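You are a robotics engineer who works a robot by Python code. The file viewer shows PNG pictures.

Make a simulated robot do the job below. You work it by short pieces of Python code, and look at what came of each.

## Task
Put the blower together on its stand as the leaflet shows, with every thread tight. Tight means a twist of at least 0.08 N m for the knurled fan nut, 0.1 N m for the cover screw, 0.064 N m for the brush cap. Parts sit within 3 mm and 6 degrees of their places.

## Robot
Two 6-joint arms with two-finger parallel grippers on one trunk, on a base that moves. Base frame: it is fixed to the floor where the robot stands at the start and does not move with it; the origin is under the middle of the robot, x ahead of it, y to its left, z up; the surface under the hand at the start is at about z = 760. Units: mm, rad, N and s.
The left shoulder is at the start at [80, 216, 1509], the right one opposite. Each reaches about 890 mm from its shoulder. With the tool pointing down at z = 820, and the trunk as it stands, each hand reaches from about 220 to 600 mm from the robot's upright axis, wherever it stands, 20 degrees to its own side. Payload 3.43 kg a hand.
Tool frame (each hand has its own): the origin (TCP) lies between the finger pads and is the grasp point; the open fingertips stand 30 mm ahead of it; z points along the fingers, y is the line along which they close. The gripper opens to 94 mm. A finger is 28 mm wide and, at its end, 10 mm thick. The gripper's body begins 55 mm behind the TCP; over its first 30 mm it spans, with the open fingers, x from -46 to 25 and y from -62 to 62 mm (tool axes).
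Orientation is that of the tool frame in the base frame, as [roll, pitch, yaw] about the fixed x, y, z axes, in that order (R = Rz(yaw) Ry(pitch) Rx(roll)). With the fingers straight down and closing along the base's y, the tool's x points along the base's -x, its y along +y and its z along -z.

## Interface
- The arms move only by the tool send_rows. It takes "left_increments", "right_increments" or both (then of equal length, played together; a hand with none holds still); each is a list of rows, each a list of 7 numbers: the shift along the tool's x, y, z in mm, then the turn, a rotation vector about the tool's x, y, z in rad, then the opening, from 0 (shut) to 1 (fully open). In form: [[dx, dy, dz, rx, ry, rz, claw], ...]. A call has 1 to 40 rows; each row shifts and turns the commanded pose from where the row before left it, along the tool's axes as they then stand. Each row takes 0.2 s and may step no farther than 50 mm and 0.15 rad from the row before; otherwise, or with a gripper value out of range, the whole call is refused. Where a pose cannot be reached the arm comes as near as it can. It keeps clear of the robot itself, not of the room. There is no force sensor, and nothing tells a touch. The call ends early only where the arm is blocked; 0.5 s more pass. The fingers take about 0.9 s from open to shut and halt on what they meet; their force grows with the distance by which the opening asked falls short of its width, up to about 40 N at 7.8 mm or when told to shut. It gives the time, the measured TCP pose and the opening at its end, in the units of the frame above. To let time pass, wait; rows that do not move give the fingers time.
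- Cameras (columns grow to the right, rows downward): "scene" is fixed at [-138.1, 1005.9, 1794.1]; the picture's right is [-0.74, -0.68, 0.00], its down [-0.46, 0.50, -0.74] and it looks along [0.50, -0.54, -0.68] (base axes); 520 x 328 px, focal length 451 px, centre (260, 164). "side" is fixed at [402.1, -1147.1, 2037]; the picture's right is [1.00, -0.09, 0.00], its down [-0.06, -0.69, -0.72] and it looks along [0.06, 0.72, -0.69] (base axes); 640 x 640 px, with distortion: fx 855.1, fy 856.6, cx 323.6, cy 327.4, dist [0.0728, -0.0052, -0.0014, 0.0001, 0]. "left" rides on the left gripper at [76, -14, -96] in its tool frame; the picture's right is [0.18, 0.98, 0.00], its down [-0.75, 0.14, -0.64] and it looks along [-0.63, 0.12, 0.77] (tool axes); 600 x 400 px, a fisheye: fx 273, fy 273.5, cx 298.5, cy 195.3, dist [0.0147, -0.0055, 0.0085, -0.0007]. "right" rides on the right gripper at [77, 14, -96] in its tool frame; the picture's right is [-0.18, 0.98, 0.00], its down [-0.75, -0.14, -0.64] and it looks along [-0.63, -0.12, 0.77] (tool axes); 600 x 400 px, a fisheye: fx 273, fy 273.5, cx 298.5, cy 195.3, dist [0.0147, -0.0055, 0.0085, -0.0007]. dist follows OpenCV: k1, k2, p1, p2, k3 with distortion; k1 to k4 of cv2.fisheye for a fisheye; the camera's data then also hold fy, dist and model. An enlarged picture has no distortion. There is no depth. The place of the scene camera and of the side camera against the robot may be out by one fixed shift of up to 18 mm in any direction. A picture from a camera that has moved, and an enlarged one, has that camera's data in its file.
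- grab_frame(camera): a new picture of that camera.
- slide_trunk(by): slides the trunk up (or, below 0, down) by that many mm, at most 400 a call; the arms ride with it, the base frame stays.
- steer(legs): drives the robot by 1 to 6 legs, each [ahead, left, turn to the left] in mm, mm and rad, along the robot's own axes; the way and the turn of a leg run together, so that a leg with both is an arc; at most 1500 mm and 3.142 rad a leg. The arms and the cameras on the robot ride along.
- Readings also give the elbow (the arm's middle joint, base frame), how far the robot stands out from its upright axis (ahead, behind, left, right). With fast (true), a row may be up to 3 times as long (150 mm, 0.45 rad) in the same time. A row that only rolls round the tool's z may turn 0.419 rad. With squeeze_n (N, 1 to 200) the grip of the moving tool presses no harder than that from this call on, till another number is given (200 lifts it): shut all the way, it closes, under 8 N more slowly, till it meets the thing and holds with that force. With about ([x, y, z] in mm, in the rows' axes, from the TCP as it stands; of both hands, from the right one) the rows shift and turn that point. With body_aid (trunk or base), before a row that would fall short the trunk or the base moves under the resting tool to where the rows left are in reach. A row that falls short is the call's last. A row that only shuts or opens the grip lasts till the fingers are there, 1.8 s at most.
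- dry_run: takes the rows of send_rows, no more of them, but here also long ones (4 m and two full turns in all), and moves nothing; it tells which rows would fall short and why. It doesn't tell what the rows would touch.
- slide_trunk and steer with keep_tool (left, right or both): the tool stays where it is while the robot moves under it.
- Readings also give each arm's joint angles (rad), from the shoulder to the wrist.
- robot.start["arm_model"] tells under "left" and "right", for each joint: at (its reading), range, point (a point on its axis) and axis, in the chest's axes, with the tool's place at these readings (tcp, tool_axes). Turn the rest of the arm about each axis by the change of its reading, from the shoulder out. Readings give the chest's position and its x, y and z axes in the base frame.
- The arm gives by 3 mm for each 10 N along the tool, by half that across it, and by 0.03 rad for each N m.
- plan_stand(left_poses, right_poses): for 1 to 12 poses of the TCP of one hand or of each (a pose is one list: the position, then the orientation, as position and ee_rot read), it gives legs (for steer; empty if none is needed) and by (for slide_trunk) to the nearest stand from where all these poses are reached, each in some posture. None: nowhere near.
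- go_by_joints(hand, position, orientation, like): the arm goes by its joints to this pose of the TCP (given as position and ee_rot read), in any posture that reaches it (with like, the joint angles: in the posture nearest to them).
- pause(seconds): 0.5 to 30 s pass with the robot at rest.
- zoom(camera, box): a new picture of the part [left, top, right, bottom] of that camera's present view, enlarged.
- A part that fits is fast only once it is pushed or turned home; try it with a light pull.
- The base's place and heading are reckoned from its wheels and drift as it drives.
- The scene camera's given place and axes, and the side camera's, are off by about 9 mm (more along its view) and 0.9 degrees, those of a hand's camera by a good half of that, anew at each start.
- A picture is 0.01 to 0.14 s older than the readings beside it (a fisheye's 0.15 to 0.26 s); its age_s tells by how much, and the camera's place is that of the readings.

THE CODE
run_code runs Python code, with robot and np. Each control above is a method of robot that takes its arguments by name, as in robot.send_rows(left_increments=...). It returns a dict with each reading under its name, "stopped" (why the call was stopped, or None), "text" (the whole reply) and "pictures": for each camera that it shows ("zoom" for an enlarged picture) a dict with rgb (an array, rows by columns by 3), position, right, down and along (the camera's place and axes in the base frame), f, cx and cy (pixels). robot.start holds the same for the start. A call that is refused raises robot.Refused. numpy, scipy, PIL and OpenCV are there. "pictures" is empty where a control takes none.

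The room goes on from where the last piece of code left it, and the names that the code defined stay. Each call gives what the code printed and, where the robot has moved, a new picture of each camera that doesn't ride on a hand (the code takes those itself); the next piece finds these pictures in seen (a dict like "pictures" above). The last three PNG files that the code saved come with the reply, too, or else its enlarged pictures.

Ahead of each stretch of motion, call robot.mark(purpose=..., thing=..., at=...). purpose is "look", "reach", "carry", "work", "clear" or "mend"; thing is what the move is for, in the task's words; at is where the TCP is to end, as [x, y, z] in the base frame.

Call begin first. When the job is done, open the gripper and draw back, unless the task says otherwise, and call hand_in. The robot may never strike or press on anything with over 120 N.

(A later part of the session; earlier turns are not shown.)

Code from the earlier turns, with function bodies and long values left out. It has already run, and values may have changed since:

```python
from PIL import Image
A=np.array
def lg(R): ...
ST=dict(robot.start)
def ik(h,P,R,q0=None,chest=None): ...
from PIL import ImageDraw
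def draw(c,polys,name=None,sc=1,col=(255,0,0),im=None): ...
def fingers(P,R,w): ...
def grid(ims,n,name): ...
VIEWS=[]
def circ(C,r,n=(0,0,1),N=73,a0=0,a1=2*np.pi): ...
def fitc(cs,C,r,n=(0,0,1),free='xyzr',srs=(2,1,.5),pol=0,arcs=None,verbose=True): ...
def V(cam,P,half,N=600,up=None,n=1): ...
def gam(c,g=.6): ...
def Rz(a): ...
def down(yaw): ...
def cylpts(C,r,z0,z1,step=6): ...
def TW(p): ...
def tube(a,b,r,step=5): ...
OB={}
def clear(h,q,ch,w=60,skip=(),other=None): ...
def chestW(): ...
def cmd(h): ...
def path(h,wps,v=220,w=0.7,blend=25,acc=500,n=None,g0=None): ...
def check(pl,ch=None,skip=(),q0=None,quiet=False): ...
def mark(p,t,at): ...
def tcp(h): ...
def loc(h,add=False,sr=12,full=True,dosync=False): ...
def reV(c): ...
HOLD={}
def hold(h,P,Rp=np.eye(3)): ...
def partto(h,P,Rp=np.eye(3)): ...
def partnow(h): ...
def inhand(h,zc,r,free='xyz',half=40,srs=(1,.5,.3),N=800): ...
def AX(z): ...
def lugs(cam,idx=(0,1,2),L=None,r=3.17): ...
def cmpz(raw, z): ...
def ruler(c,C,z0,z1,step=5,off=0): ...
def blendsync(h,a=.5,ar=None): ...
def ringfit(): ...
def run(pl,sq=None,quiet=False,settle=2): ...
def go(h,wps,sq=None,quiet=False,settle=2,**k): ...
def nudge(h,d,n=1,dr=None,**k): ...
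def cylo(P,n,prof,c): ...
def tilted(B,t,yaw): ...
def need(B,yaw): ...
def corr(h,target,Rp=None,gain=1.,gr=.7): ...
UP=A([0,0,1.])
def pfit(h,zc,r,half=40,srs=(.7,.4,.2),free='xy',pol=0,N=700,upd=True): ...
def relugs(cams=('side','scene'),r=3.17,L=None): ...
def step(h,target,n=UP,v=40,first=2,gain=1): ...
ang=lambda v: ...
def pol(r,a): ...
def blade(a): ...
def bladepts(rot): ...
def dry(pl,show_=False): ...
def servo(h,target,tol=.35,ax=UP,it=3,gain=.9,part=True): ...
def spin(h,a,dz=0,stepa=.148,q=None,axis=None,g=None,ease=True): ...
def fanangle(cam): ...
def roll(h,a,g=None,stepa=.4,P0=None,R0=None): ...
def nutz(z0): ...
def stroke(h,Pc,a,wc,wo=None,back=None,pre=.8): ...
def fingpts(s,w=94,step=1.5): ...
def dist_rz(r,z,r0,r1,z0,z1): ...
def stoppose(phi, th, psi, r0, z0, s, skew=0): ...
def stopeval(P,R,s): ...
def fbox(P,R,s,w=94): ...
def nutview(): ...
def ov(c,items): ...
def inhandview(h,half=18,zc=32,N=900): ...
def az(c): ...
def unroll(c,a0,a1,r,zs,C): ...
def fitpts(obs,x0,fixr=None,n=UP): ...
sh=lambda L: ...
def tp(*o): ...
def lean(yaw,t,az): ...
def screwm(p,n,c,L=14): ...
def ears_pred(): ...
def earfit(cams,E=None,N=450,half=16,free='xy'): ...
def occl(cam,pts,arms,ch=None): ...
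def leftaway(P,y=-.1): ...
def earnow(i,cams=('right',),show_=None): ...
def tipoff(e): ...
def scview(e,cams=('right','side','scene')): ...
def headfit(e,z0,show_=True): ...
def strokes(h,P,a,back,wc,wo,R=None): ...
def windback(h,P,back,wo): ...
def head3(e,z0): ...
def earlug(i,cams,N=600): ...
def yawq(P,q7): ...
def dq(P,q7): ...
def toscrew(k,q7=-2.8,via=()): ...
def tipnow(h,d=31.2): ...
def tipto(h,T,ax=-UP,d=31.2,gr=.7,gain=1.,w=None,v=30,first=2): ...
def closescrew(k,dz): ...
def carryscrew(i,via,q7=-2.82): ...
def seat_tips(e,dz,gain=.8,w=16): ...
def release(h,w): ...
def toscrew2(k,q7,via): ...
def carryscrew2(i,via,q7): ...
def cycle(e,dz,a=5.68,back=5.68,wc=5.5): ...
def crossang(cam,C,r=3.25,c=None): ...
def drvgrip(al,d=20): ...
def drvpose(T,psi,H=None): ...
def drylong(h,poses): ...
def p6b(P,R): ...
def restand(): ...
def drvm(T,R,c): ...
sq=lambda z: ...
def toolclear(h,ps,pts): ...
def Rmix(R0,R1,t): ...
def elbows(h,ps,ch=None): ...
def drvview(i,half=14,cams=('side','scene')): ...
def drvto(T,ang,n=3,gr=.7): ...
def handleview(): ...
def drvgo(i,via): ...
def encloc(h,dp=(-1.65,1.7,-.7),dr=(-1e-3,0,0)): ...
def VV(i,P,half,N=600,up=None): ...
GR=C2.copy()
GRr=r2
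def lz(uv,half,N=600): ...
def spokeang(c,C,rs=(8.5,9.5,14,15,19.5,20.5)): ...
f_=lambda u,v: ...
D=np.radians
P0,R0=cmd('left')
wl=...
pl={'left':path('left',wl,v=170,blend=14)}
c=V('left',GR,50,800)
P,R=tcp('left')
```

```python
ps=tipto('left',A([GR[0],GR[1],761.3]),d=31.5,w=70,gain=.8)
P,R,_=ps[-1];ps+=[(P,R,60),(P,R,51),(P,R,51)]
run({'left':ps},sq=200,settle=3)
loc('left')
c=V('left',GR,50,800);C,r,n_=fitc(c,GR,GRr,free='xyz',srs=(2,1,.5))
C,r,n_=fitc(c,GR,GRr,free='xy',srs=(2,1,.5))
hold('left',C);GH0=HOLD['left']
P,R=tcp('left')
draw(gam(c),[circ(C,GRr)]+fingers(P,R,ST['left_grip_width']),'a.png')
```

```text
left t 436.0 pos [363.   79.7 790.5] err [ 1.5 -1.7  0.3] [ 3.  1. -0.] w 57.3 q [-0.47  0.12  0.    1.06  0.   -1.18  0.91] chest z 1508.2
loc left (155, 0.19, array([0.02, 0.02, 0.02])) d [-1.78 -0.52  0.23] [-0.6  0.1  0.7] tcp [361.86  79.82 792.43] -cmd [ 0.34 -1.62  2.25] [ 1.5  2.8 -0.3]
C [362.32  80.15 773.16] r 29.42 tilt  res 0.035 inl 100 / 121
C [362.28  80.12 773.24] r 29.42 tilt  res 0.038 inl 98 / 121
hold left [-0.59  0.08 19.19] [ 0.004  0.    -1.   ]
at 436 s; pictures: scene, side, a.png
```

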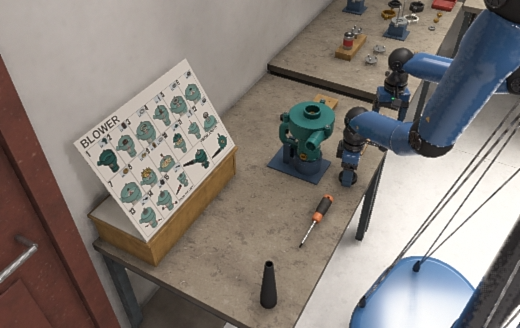

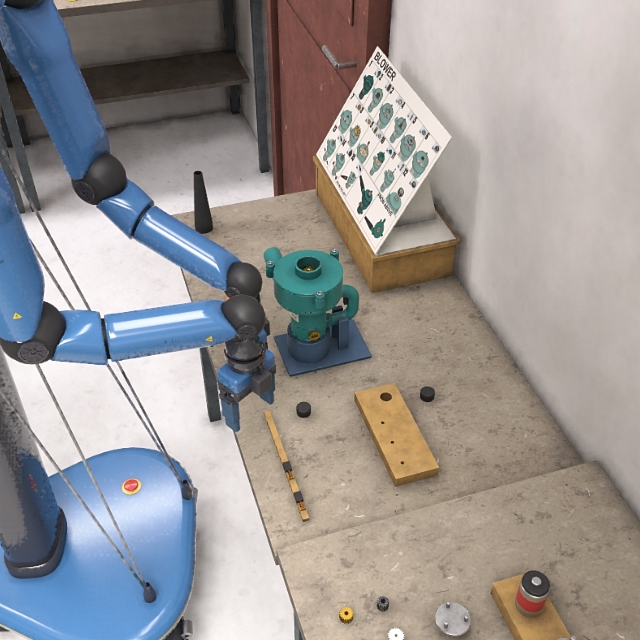

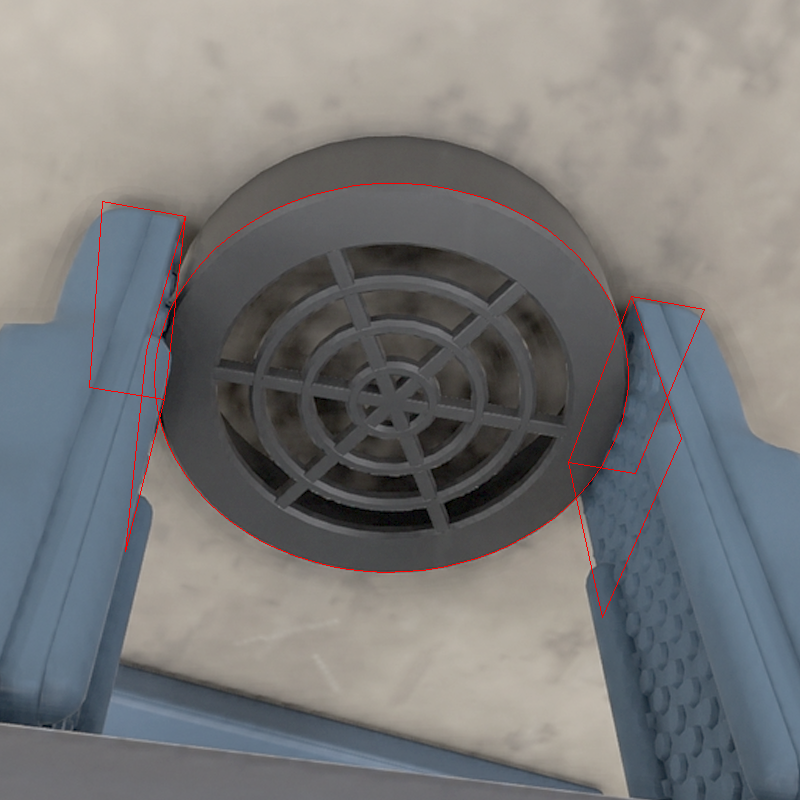

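```python
cs=[V('side',[489.5,126.9,994.8],40,600),V('scene',[489.5,126.9,994.8],40,600)]
COL,r,_=fitc(cs,[489.5,126.9,994.8],21.9,srs=(1.5,1,.5));C2,r2,_=fitc(cs,COL,26,srs=(1,.6,.4))
grid([draw(gam(c),[circ(COL,r),circ(C2,r2)]) for c in cs],2,'a.png')
OB.pop('grille')
P0,R0=cmd('left');Rg=Rz(D(-11.5))
Ph,Rh=partto('left',[COL[0],COL[1],994.8+14.3+7],Rg);print(Ph)
wl=[(P0+[-3,-1,25],None,None),([348,76,900],Rmix(R0,Rh,.6),None),([356,80,1010],Rh,None),([410,98,1038],None,None),(Ph,None,None)]
pl={'left':path('left',wl,v=200,blend=18)}
check(pl);print(elbows('left',pl['left']));print(dry(pl)['text'][:300])
gp=np.vstack([circ([0,0,z],29.5) for z in(0,-14.3)])
for P,R,g in pl['left']:
    q,_=ik('left',P,R);c=clear('left',q,chestW(),58);print(P.round(0),q[5].round(2),{k:round(v) for k,v in c.items() if v<40},toolclear('left',[(P,R,g)],gp))
```

```text
C [489.84 126.79 994.77] r 21.9 tilt  res 0.046 inl 238 / 242
C [489.85 126.83 994.75] r 25.98 tilt  res 0.038 inl 205 / 242
[ 489.37   126.587 1035.291]
left rows 12 ikerr (0.0, 11) margin (0.05, 5) dq 0.17 q [-0.26  0.32  0.    1.57  0.   -1.89  0.49] {'housing': (10, 10), 'table': (9, 0), 'other': (44, 3)}
[(144, 182, -356), (130, 189, -359), (116, 196, -361), (107, 200, -362), (105, 201, -362), (109, 199, -362), (118, 195, -361), (142, 187, -357), (169, 182, -350), (196, 179, -342), (216, 178, -334), (223, 178, -332)]
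every row is in reach
[360.  81. 799.] -1.21 {'housing': 16, 'table': 10} {'housing': np.float64(43.3), 'table': np.float64(6.3)}
[357.  80. 825.] -1.31 {'housing': 19, 'table': 36} {'housing': np.float64(53.1), 'table': np.float64(32.3)}
[353.  78. 862.] -1.44 {'housing': 23} {}
[349.  76. 899.] -1.56 {'housing': 27} {}
[351.  77. 936.] -1.68 {'housing': 29} {'housing': np.float64(48.8)}
[353.  79. 973.] -1.79 {} {'housing': np.float64(45.5)}
[ 360.   81. 1008.] -1.9 {} {'housing': np.float64(38.4)}
[ 388.   91. 1027.] -1.95 {'housing': 24} {'housing': np.float64(23.8)}
[ 421.  102. 1037.] -1.96 {'housing': 25} {'housing': np.float64(18.3)}
[ 456.  115. 1036.] -1.93 {'housing': 13} {'housing': np.float64(8.0)}
[ 481.  124. 1036.] -1.9 {'housing': 11} {'housing': np.float64(7.1)}
[ 489.  127. 1035.] -1.89 {'housing': 11} {'housing': np.float64(7.3)}
at 436 s; pictures: scene, side, a.png
```

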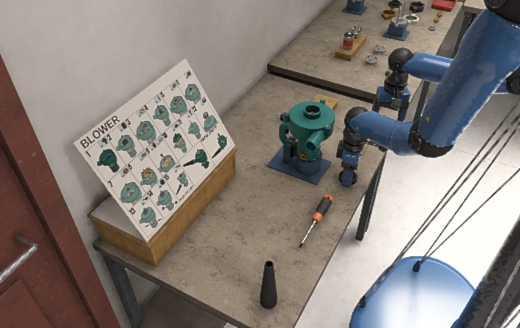

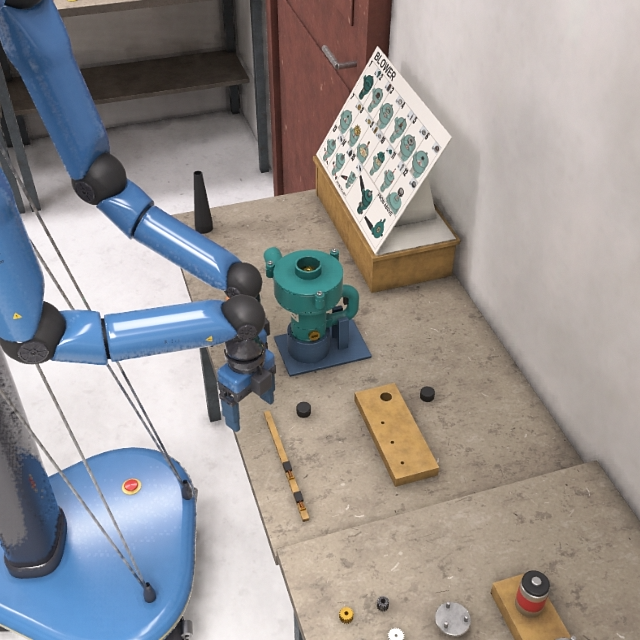

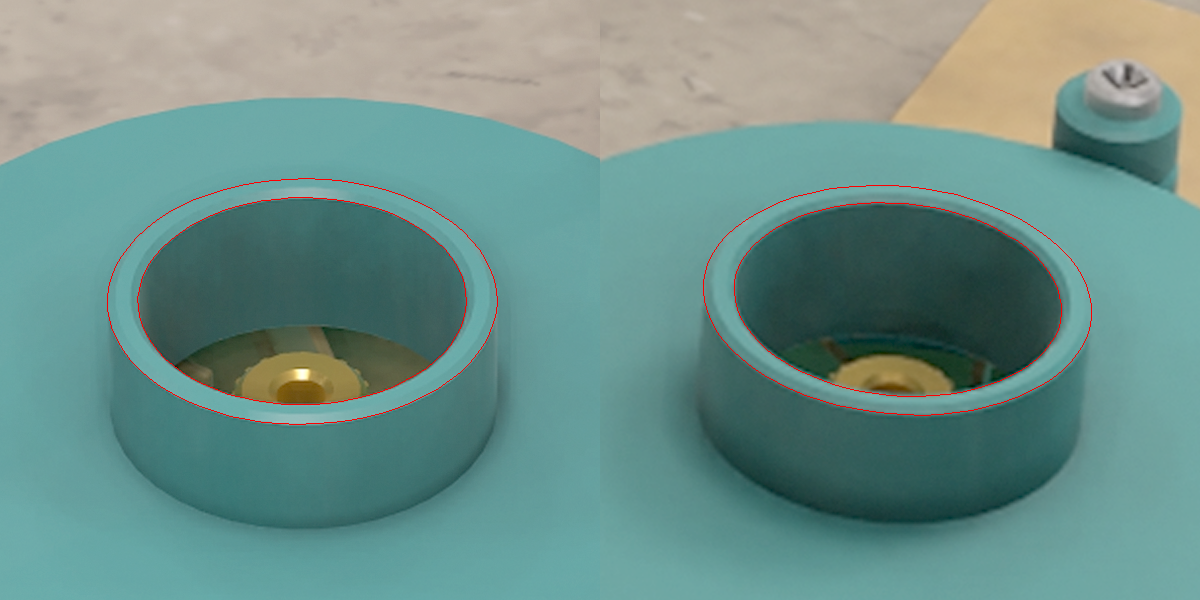

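```python
mark('carry','grille',Ph+[0,0,-18])
run(pl,settle=3)
loc('left');Pg,Rn=partnow('left');print(Pg.round(2),Rn[:,2].round(4))
cs=[V('left',Pg,50,600),V('side',Pg,50,600),V('scene',Pg,50,600)]
C,r,n_=fitc(cs[0],Pg,GRr,Rn[:,2],free='xyz',srs=(1.5,1,.5))
C,r,n_=fitc(cs,Pg,GRr,Rn[:,2],free='xyzab',srs=(1.5,1,.5))
grid([draw(gam(c),[circ(C,GRr,n_),circ(C-14.3*n_,GRr,n_),circ(COL,26)]) for c in cs],3,'a.png')
```

```text
left t 439.1 pos [ 490.6  125.2 1037.8] err [ 1.2 -1.4  2.5] [ 4. -2. -1.] w 57.3 q [-0.26  0.33  0.    1.57 -0.   -1.9   0.49] chest z 1508.2
loc left (509, 0.1, array([0.02, 0.02, 0.01])) d [-2.04 -0.02  0.8 ] [1.4 0.8 0.3] tcp [ 489.79  124.77 1038.27] -cmd [ 0.42 -1.82  2.98] [ 4.6 -0.6 -1. ]
[ 490.28  125.06 1019.08] [-0.001 -0.005  1.   ]
C [ 490.38  125.07 1018.96] r 29.42 tilt  res 0.046 inl 96 / 121
C [ 490.28  125.04 1019.18] r 29.42 tilt [0.004 0.002] res 0.055 inl 198 / 363
at 439 s; pictures: scene, side, a.png
```

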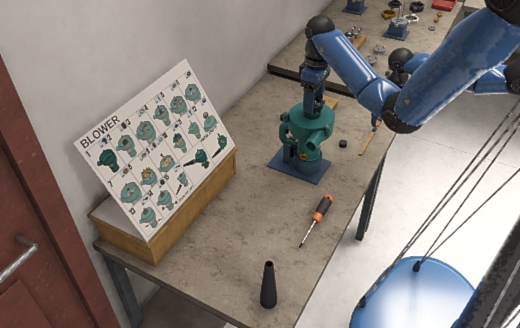

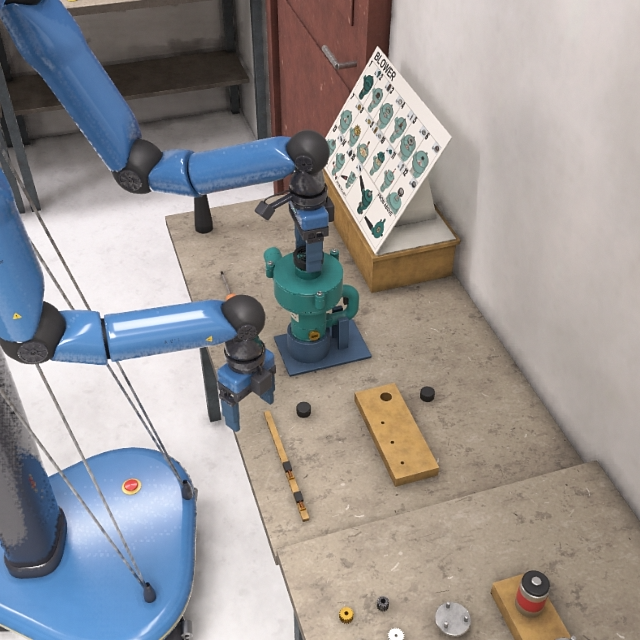

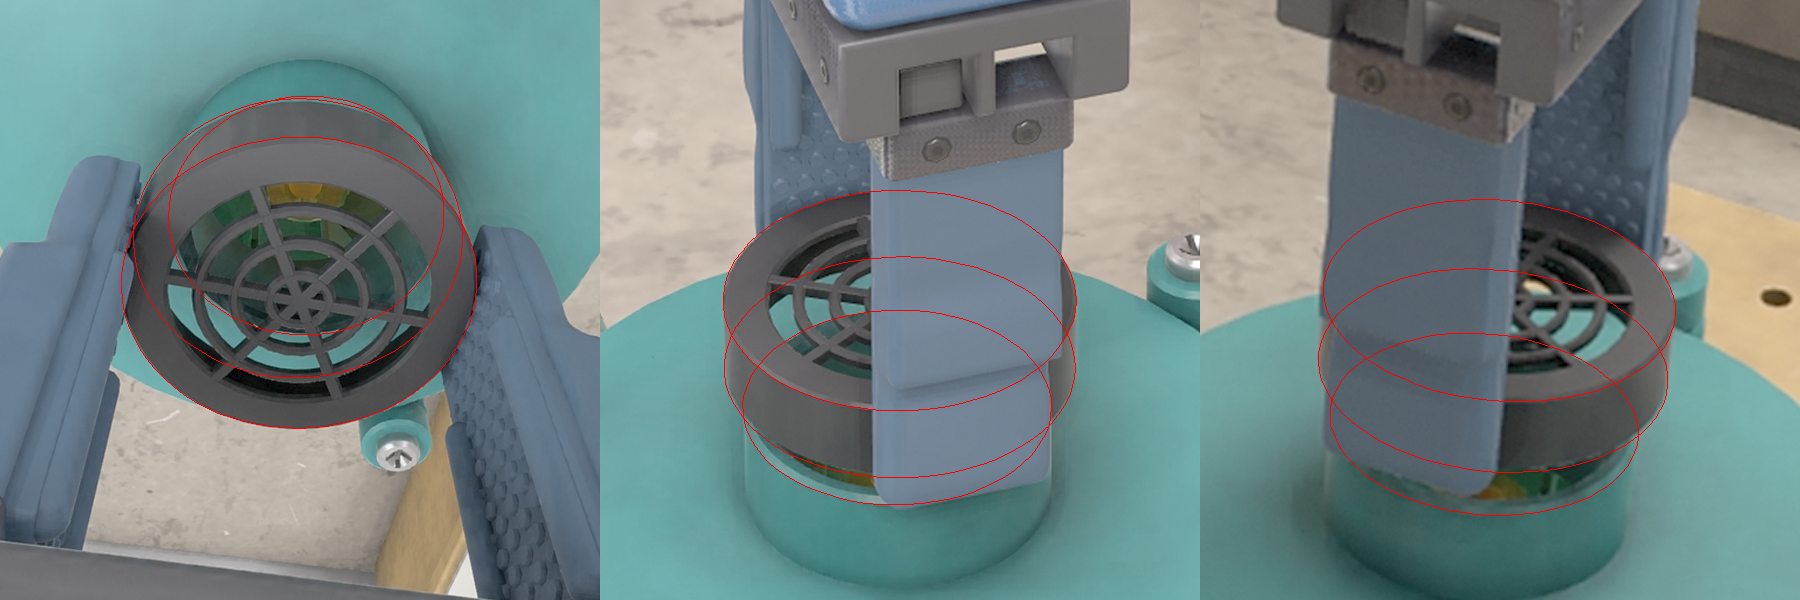

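```python
step('left',A([COL[0],COL[1],994.75+14.3+2]),first=4,v=30)
loc('left');Pg,Rn=partnow('left');print(Pg.round(2),Rn[:,2].round(4),(Pg-COL).round(2))
```

```text
left t 440.0 pos [ 491.5  126.7 1029.2] err [ 2.5 -1.7  1.9] [ 7. -2. -1.] w 57.3 q [-0.26  0.32  0.    1.56 -0.   -1.88  0.49] chest z 1508.2
loc left (480, 0.1, array([0.02, 0.02, 0.01])) d [-2.47 -0.4  -0.69] [ 2.1 -0.3  0.7] tcp [ 488.46  126.71 1029.41] -cmd [-0.48 -1.67  2.15] [ 7.9  0.1 -0.7]
[ 488.92  127.   1010.22] [ 0.001 -0.005  1.   ] [-0.92  0.21 15.45]
at 440 s; pictures: scene, side, 1990_zoom.png, 1991_zoom.png, 1992_zoom.png
```

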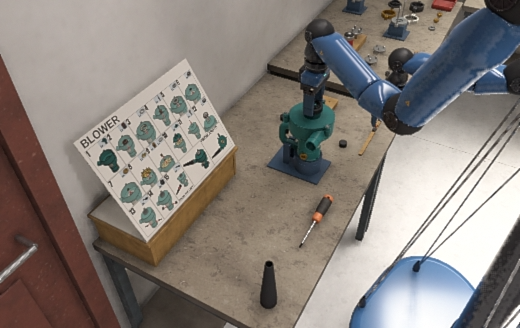

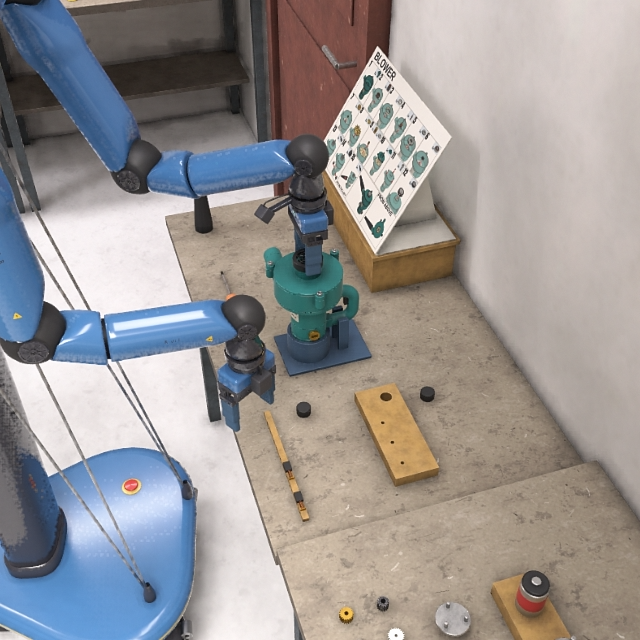

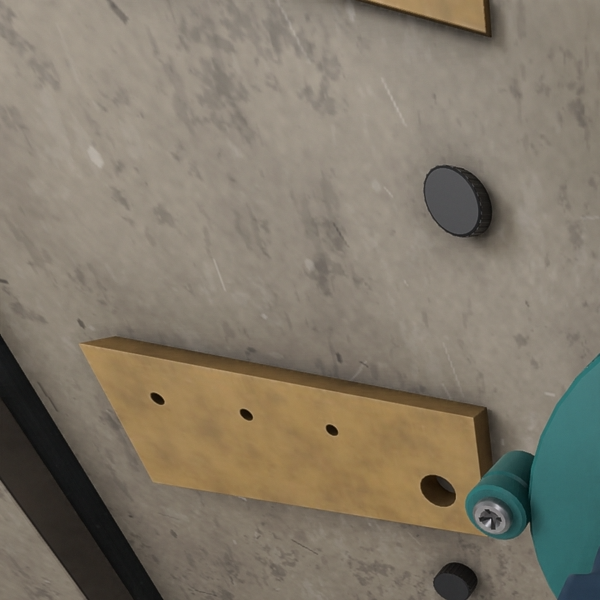

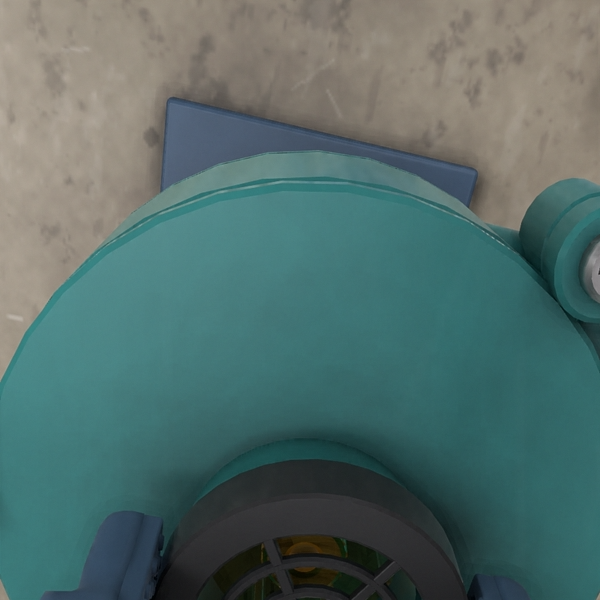

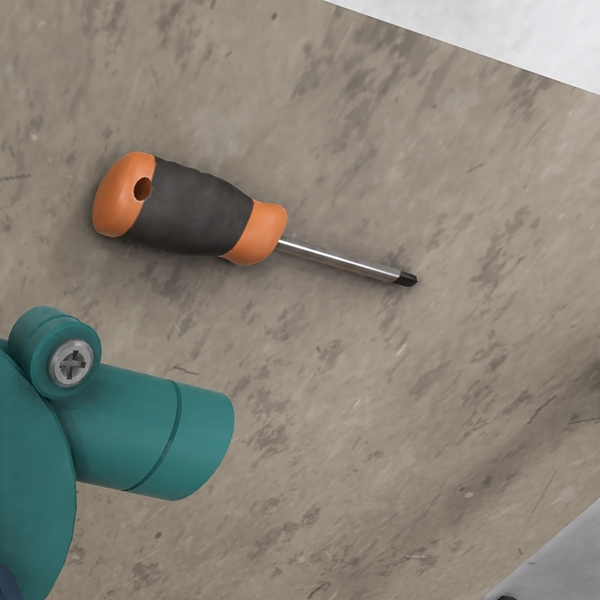

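```python
TUBEV=[V('left',TW([-45,85,950]),45,700)]
mark('work','grille',[COL[0],COL[1],1017])
step('left',A([COL[0]-.25,COL[1],1003.5]),first=.5,v=15)
loc('left');Pg,Rn=partnow('left');print(Pg.round(2),Rn[:,2].round(4),(Pg-COL).round(2))
cs=[V('left',Pg,50,600),V('side',Pg,50,600),V('scene',Pg,50,600)]
C,r,n_=fitc(cs,Pg,GRr,Rn[:,2],free='xyzab',srs=(1.5,1,.5))
grid([draw(gam(c),[circ(C,GRr,n_),circ(C-14.3*n_,GRr,n_),circ(COL-[0,0,17.7],26)]) for c in cs],3,'a.png')
```

```text
left t 441.1 pos [ 490.5  126.  1023.1] err [ 0.9 -2.2  2.6] [10. -2. -1.] w 57.3 q [-0.26  0.32  0.    1.53 -0.   -1.86  0.49] chest z 1508.2
loc left (476, 0.12, array([0.02, 0.02, 0.01])) d [-2.35 -0.85  0.2 ] [-0.2  0.1  2.5] tcp [ 489.7   126.65 1023.02] -cmd [ 0.09 -1.59  2.47] [11.1  0.2 -0.8]
[ 490.17  126.94 1003.83] [ 0.    -0.005  1.   ] [0.33 0.15 9.06]
C [ 490.29  126.95 1003.78] r 29.42 tilt [ 0.004 -0.   ] res 0.065 inl 198 / 363
at 441 s; pictures: scene, side, a.png
```

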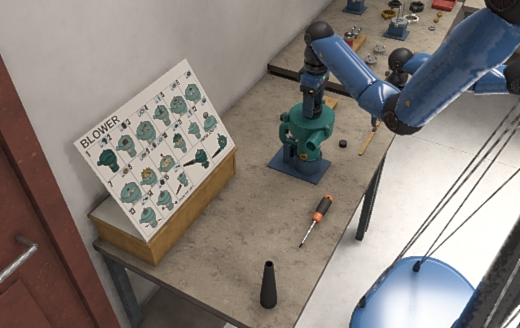

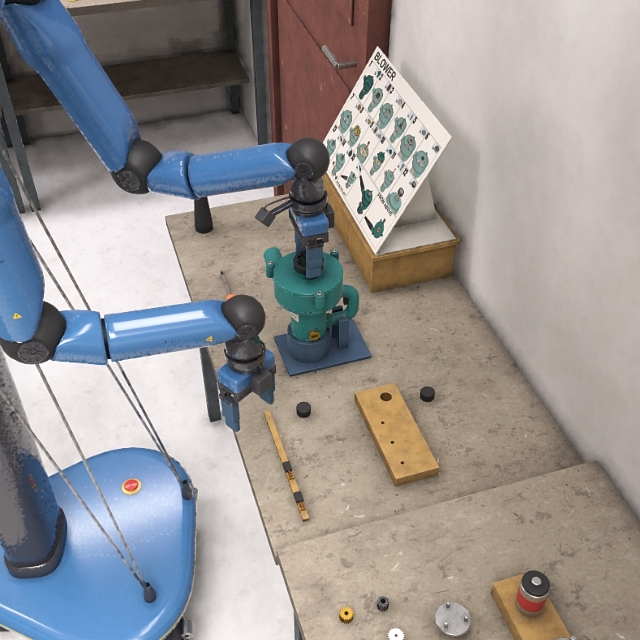

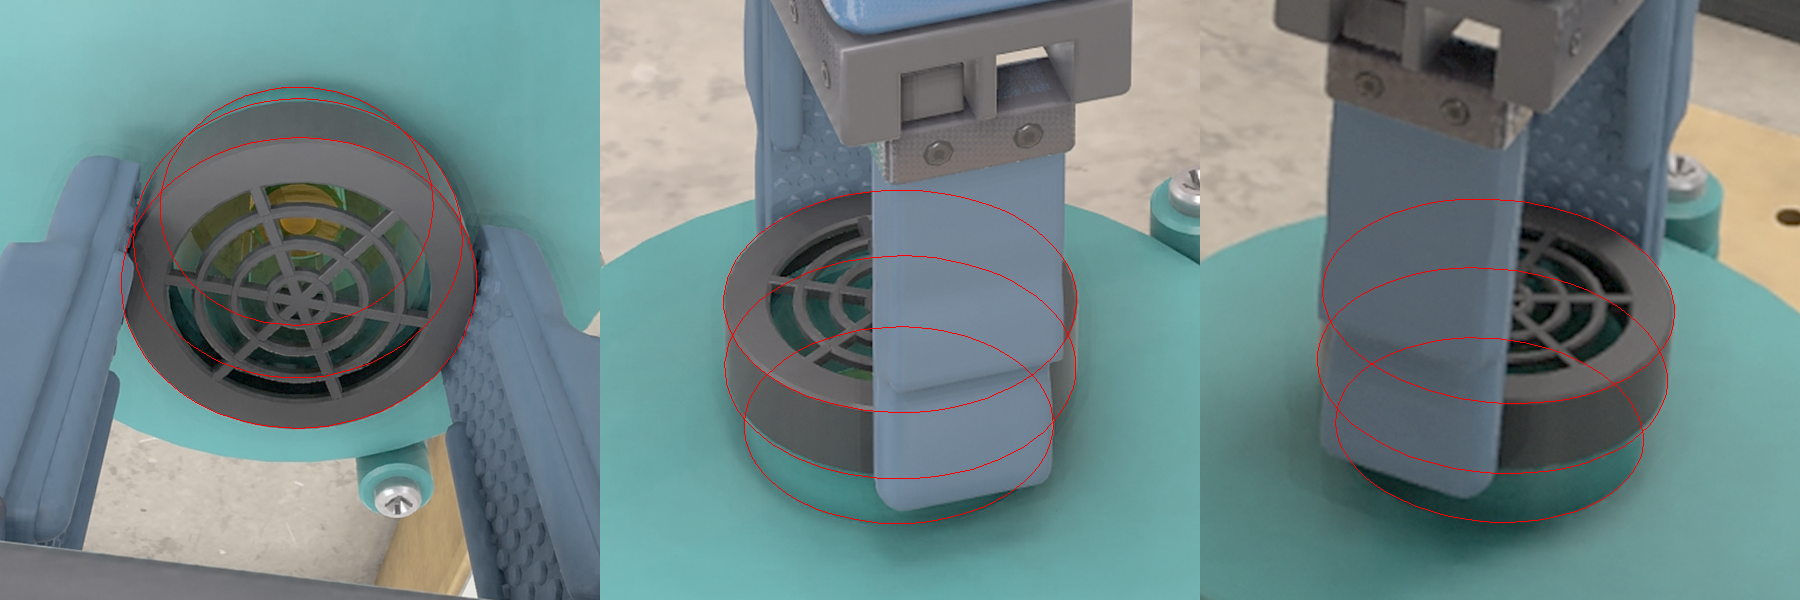

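```python
def grillenow():
    loc('left');Pg,Rn=partnow('left');print('by hand',Pg.round(2),Rn[:,2].round(4),(Pg-COL).round(2))
    cs=[V('left',Pg,50,600),V('side',Pg,50,600),V('scene',Pg,50,600)]
    C,r,n_=fitc(cs,Pg,GRr,Rn[:,2],free='xyzab',srs=(2,1,.5))
    grid([draw(gam(c),[circ(C,GRr,n_),circ(C-14.3*n_,GRr,n_),circ(COL-[0,0,17.7],26)]) for c in cs],3,'a.png');return C,n_
nudge('left',[-.2,0,-11.5],n=5,settle=3)
C,n_=grillenow()
```

```text
left t 442.8 pos [ 490.9  127.7 1016.4] err [ 1.5 -0.5  7.4] [ 8. -0. -3.] w 57.3 q [-0.26  0.32  0.    1.51  0.   -1.83  0.49] chest z 1506.7
loc left (478, 0.11, array([0.02, 0.02, 0.01])) d [-2.4  -1.65  0.22] [-0.7  0.3  1.2] tcp [ 489.33  126.58 1016.83] -cmd [-0.08 -1.65  7.78] [ 6.7  0.1 -0.5]
by hand [489.8  126.79 997.64] [ 0. -0.  1.] [-0.04  0.    2.87]
C [489.85 126.83 997.69] r 29.42 tilt [0.004 0.003] res 0.072 inl 200 / 363
at 443 s; pictures: scene, side, a.png
```

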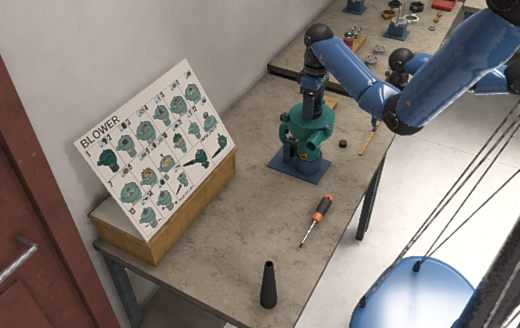

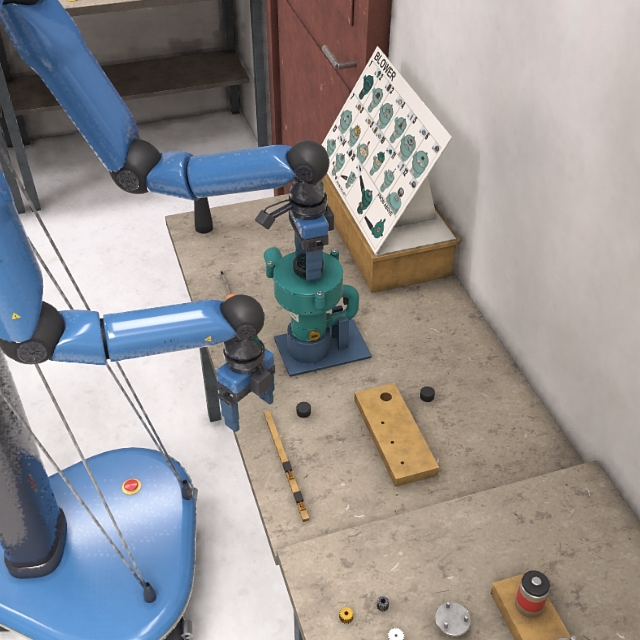

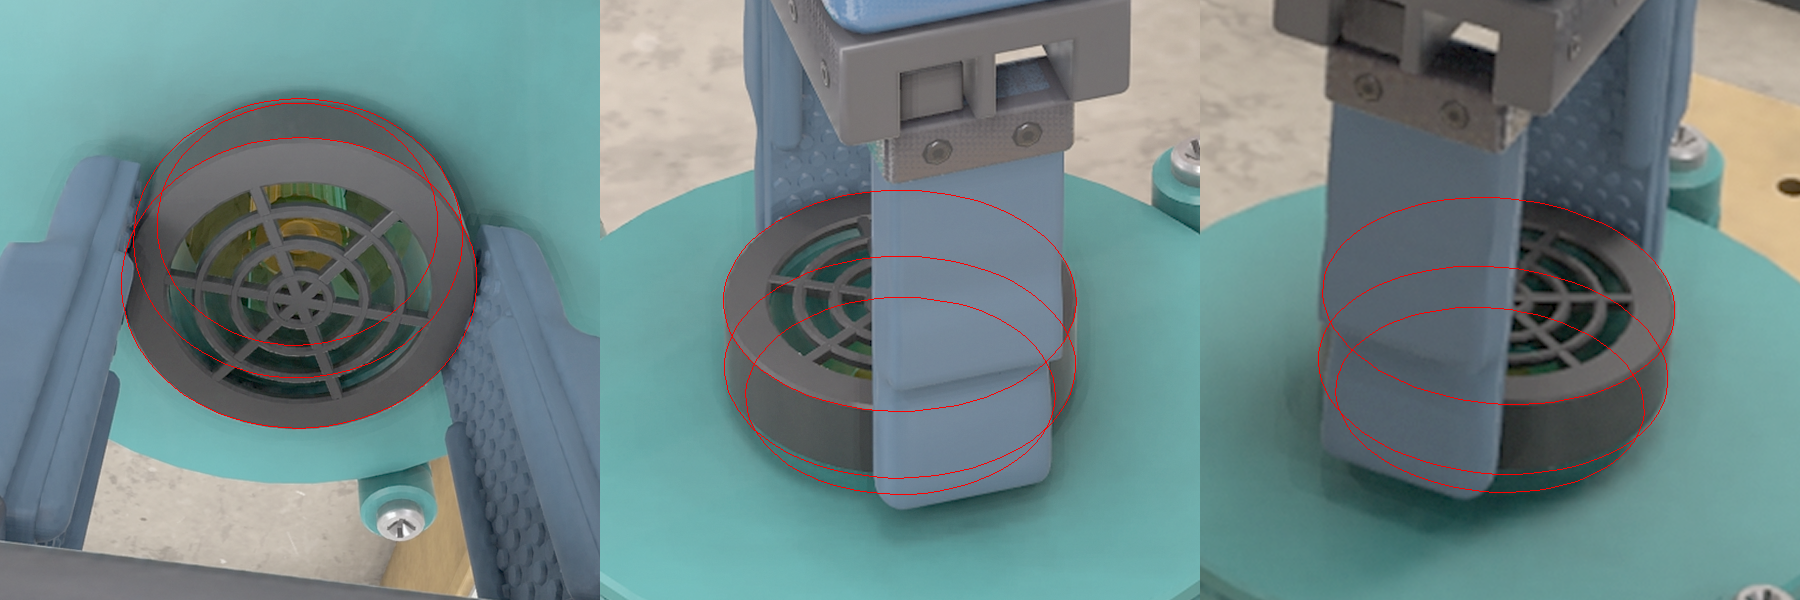

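```python
e=A([np.cos(D(20)),np.sin(D(20)),0])
c1=V('left',C+22*e-[0,0,2],12,800,up=UP)
c2=VV(23,GR+[-3,21,-2],12,800,up=UP)
c3=V('side',C+[-14,16,-2],12,800,up=UP)
grid([draw(gam(c1,.5),[circ(C-[0,0,z],22,N=361,a0=D(80),a1=D(100)) for z in(0,1,2,3,4)]+[circ(C-[0,0,z],22,N=21,a0=D(-90),a1=D(-60)) for z in(0,1,2,3,4)]),draw(gam(c2,.5),[circ(GR-[0,0,z],22,N=361) for z in(0,3)])],2,'a.png')
def wall(c,C,az):
    return [A([C+[22*np.cos(a),22*np.sin(a),-z] for a in np.radians([az-2,az+2])]) for z in(0,1,2,3,4)]
grid([draw(gam(c1,.5),wall(c1,C,5)+wall(c1,C,25)),draw(gam(c2,.5),wall(c2,GR,100)+wall(c2,GR,85))],2,'a.png')
```

```text
at 443 s; pictures: a.png
```

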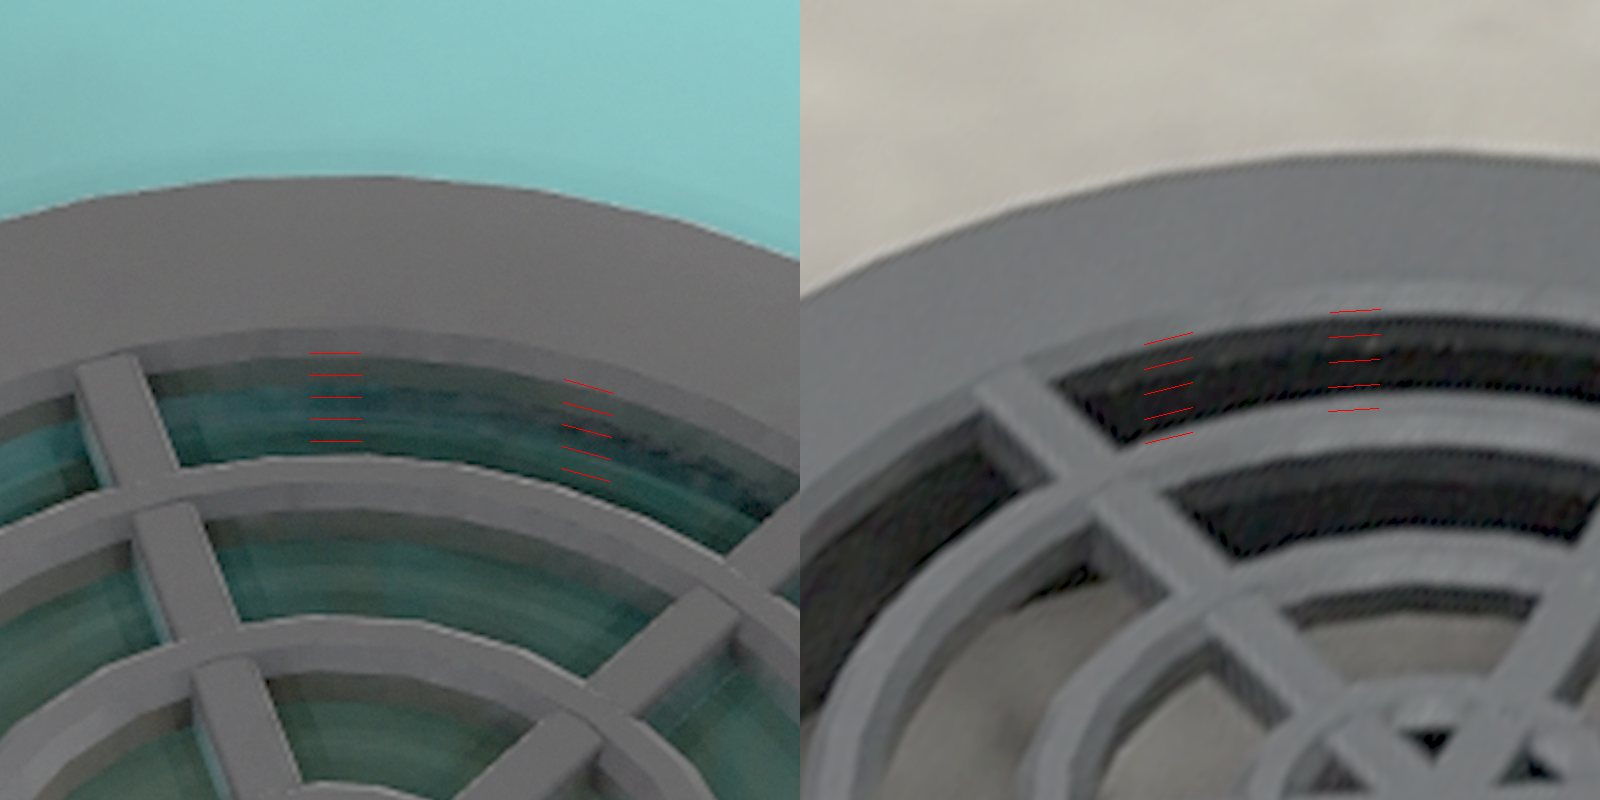

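```python
nudge('left',[0,0,-4.5],n=2,settle=3)
C,n_=grillenow()
c1=V('left',C+22*e-[0,0,2],12,800,up=UP)
draw(gam(c1,.5),wall(c1,C,5)+wall(c1,C,25),'b.png')
```

```text
left t 443.9 pos [ 490.8  127.6 1016.4] err [ 1.4 -0.6 11.9] [ 8. -2. -3.] w 57.3 q [-0.26  0.32  0.    1.51  0.   -1.83  0.49] chest z 1507.8
loc left (472, 0.11, array([0.02, 0.02, 0.01])) d [-2.37 -1.65  0.23] [-0.6  0.1  1.3] tcp [ 489.16  126.52 1016.8 ] -cmd [-0.24 -1.72 12.26] [ 7.1 -2.3 -0.3]
by hand [489.68 126.73 997.61] [-0.002 -0.001  1.   ] [-0.16 -0.06  2.85]
C [489.71 126.75 997.7 ] r 29.42 tilt [0.005 0.003] res 0.069 inl 195 / 363
at 444 s; pictures: scene, side, a.png, b.png
```

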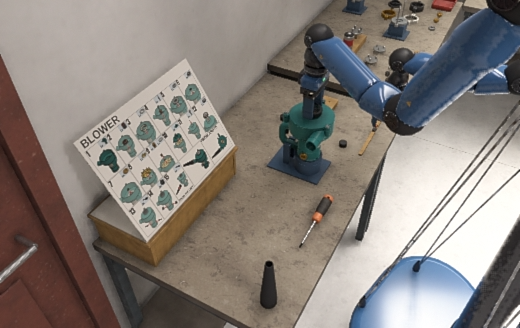

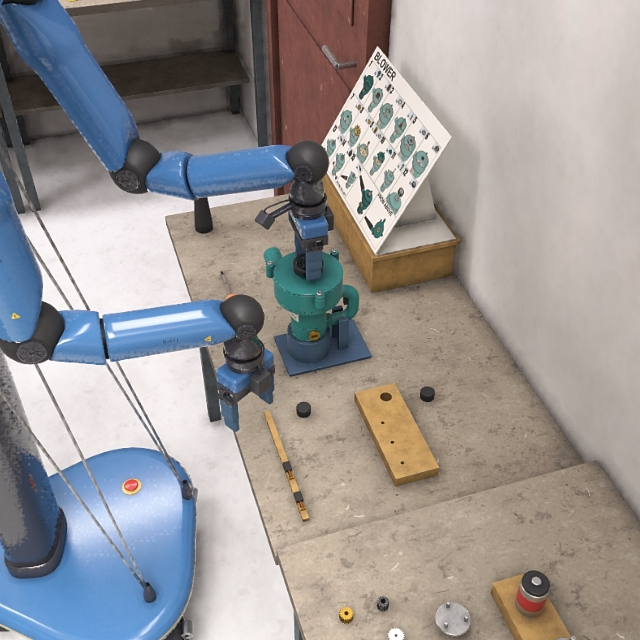

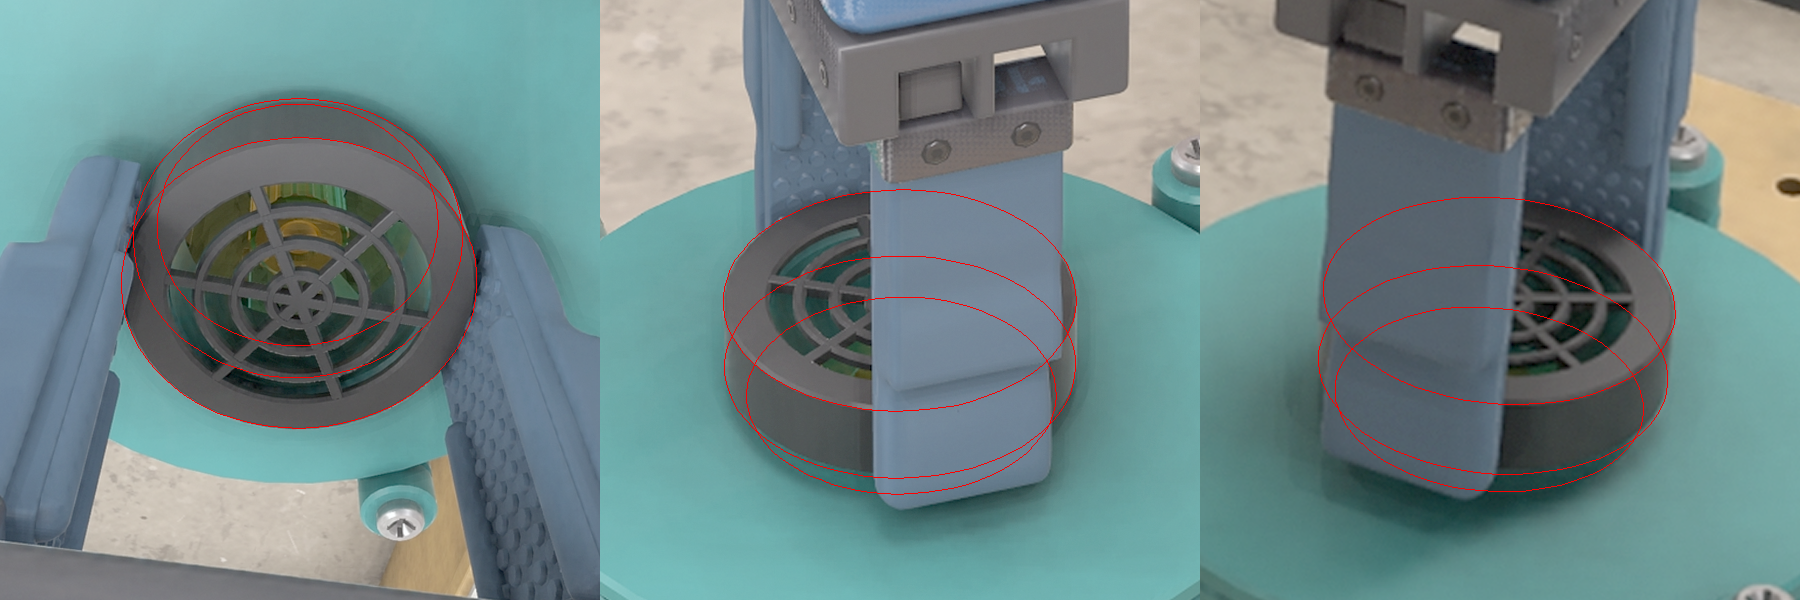

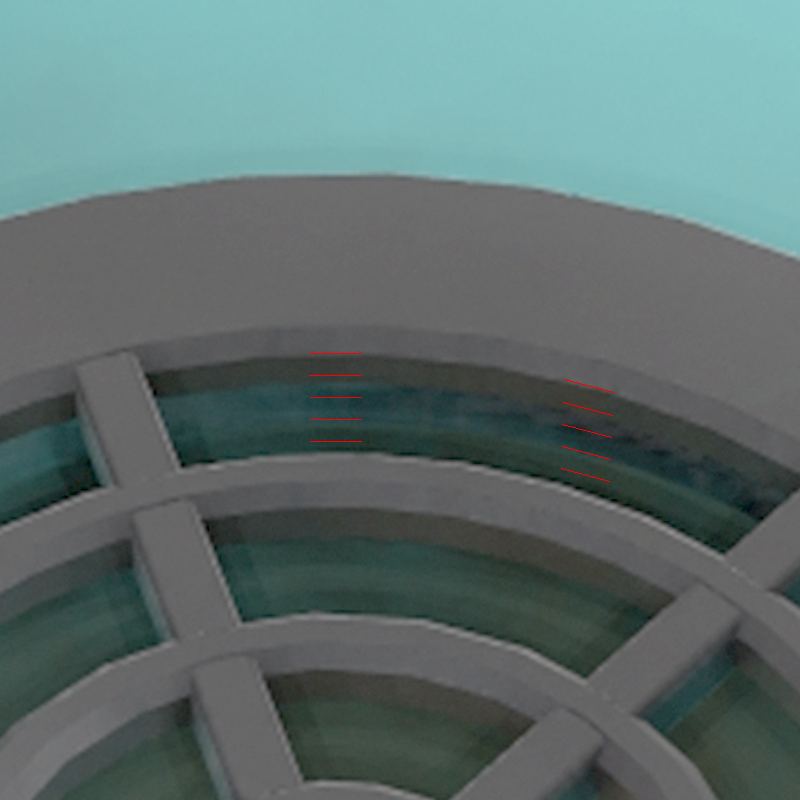

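```python
nudge('left',[0,0,11.6],n=3,settle=3)
C,n_=grillenow()
```

```text
left t 445.2 pos [ 491.2  127.7 1016.5] err [ 1.8 -0.5  0.4] [ 8.  1. -3.] w 57.3 q [-0.26  0.32  0.    1.52  0.   -1.84  0.49] chest z 1508.9
loc left (476, 0.11, array([0.02, 0.02, 0.01])) d [-2.38 -1.59  0.24] [-1.   0.1  1.2] tcp [ 489.58  126.71 1016.92] -cmd [ 0.17 -1.52  0.77] [ 6.2  1.7 -0.5]
by hand [490.02 126.91 997.73] [0.002 0.    1.   ] [0.17 0.12 2.96]
C [490.08 126.91 997.75] r 29.42 tilt [0.003 0.001] res 0.062 inl 203 / 363
at 445 s; pictures: scene, side, a.png
```

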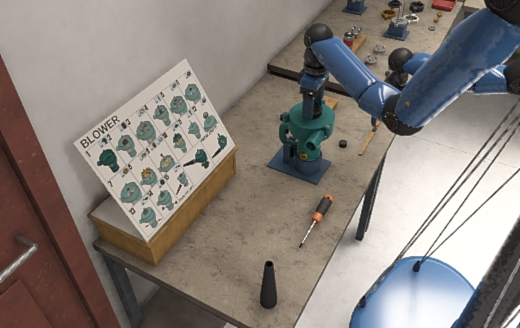

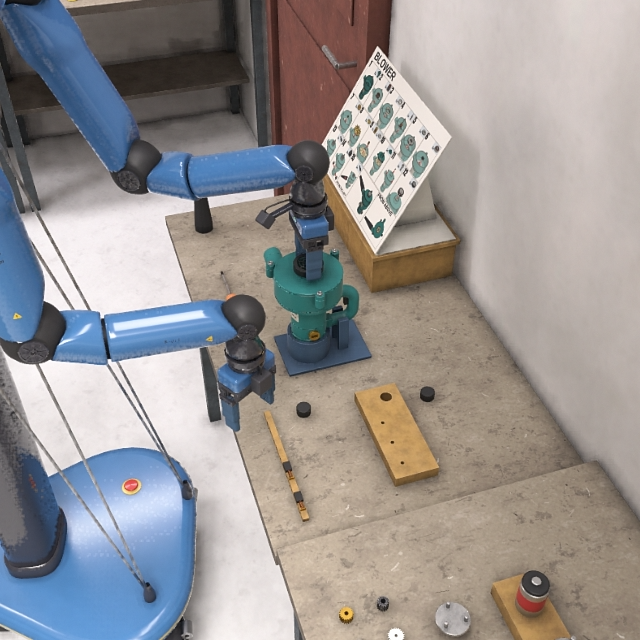

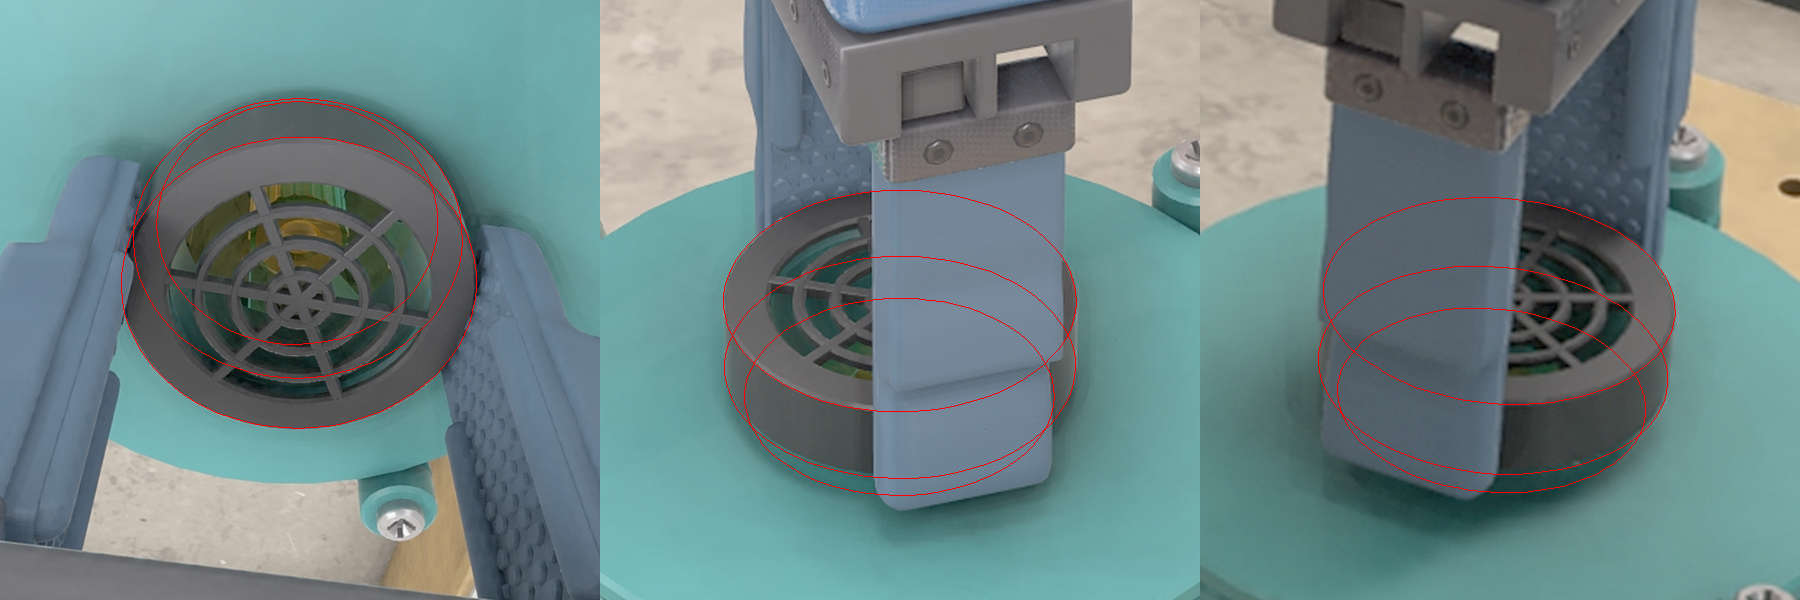

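```python
mark('clear','grille',[COL[0],COL[1],1036])
release('left',76)
cs=[V('left',C,50,600),V('side',C,50,600),V('scene',C,50,600)]
C,r,n_=fitc(cs,C,GRr,free='xyzab',srs=(2,1,.5));GRF=C.copy()
OB['housing']=np.vstack([OB['housing'],cylpts(C,29.5,983,997.7,3),cylpts(C,20,997,997.7,3)])
ims=[]
for P in([432,-185,772],TW([0,-42,835]),TW([0,42,835])):
    for i,v in enumerate(VIEWS):
        c=VV(i,A(P,float),35,225,up=UP)
        if (c['rgb'].max(2)>0).mean()>.7 and c['rgb'].std()>18:
            im=Image.fromarray(gam(c,.7)['rgb']);ImageDraw.Draw(im).text((4,4),str(i),fill=(255,0,0));ims.append(im)
print(len(ims));grid(ims[:56],8,'a.png')
```

```text
loc left (473, 0.12, array([0.02, 0.02, 0.01])) d [-2.37 -1.59  0.24] [-0.9  0.1  1.3] tcp [ 489.58  126.72 1016.91] -cmd [ 0.18 -1.52  0.77] [ 6.2  1.8 -0.5]
loc left (458, 0.1, array([0.02, 0.02, 0.01])) d [-1.28 -1.27 -0.75] [-0.7 -0.1 -1.2] tcp [ 489.45  125.97 1018.87] -cmd [ 0.04 -2.27  2.73] [ 6.1  2.1 -0.7]
spring back [-0.14 -0.75  1.96] tool axes mrad [-0.01  0.31  0.17] -> N m about the tool axis 0.006
C [489.82 126.78 997.67] r 29.42 tilt [0.004 0.001] res 0.091 inl 207 / 363
36
at 446 s; pictures: scene, side, a.png
```

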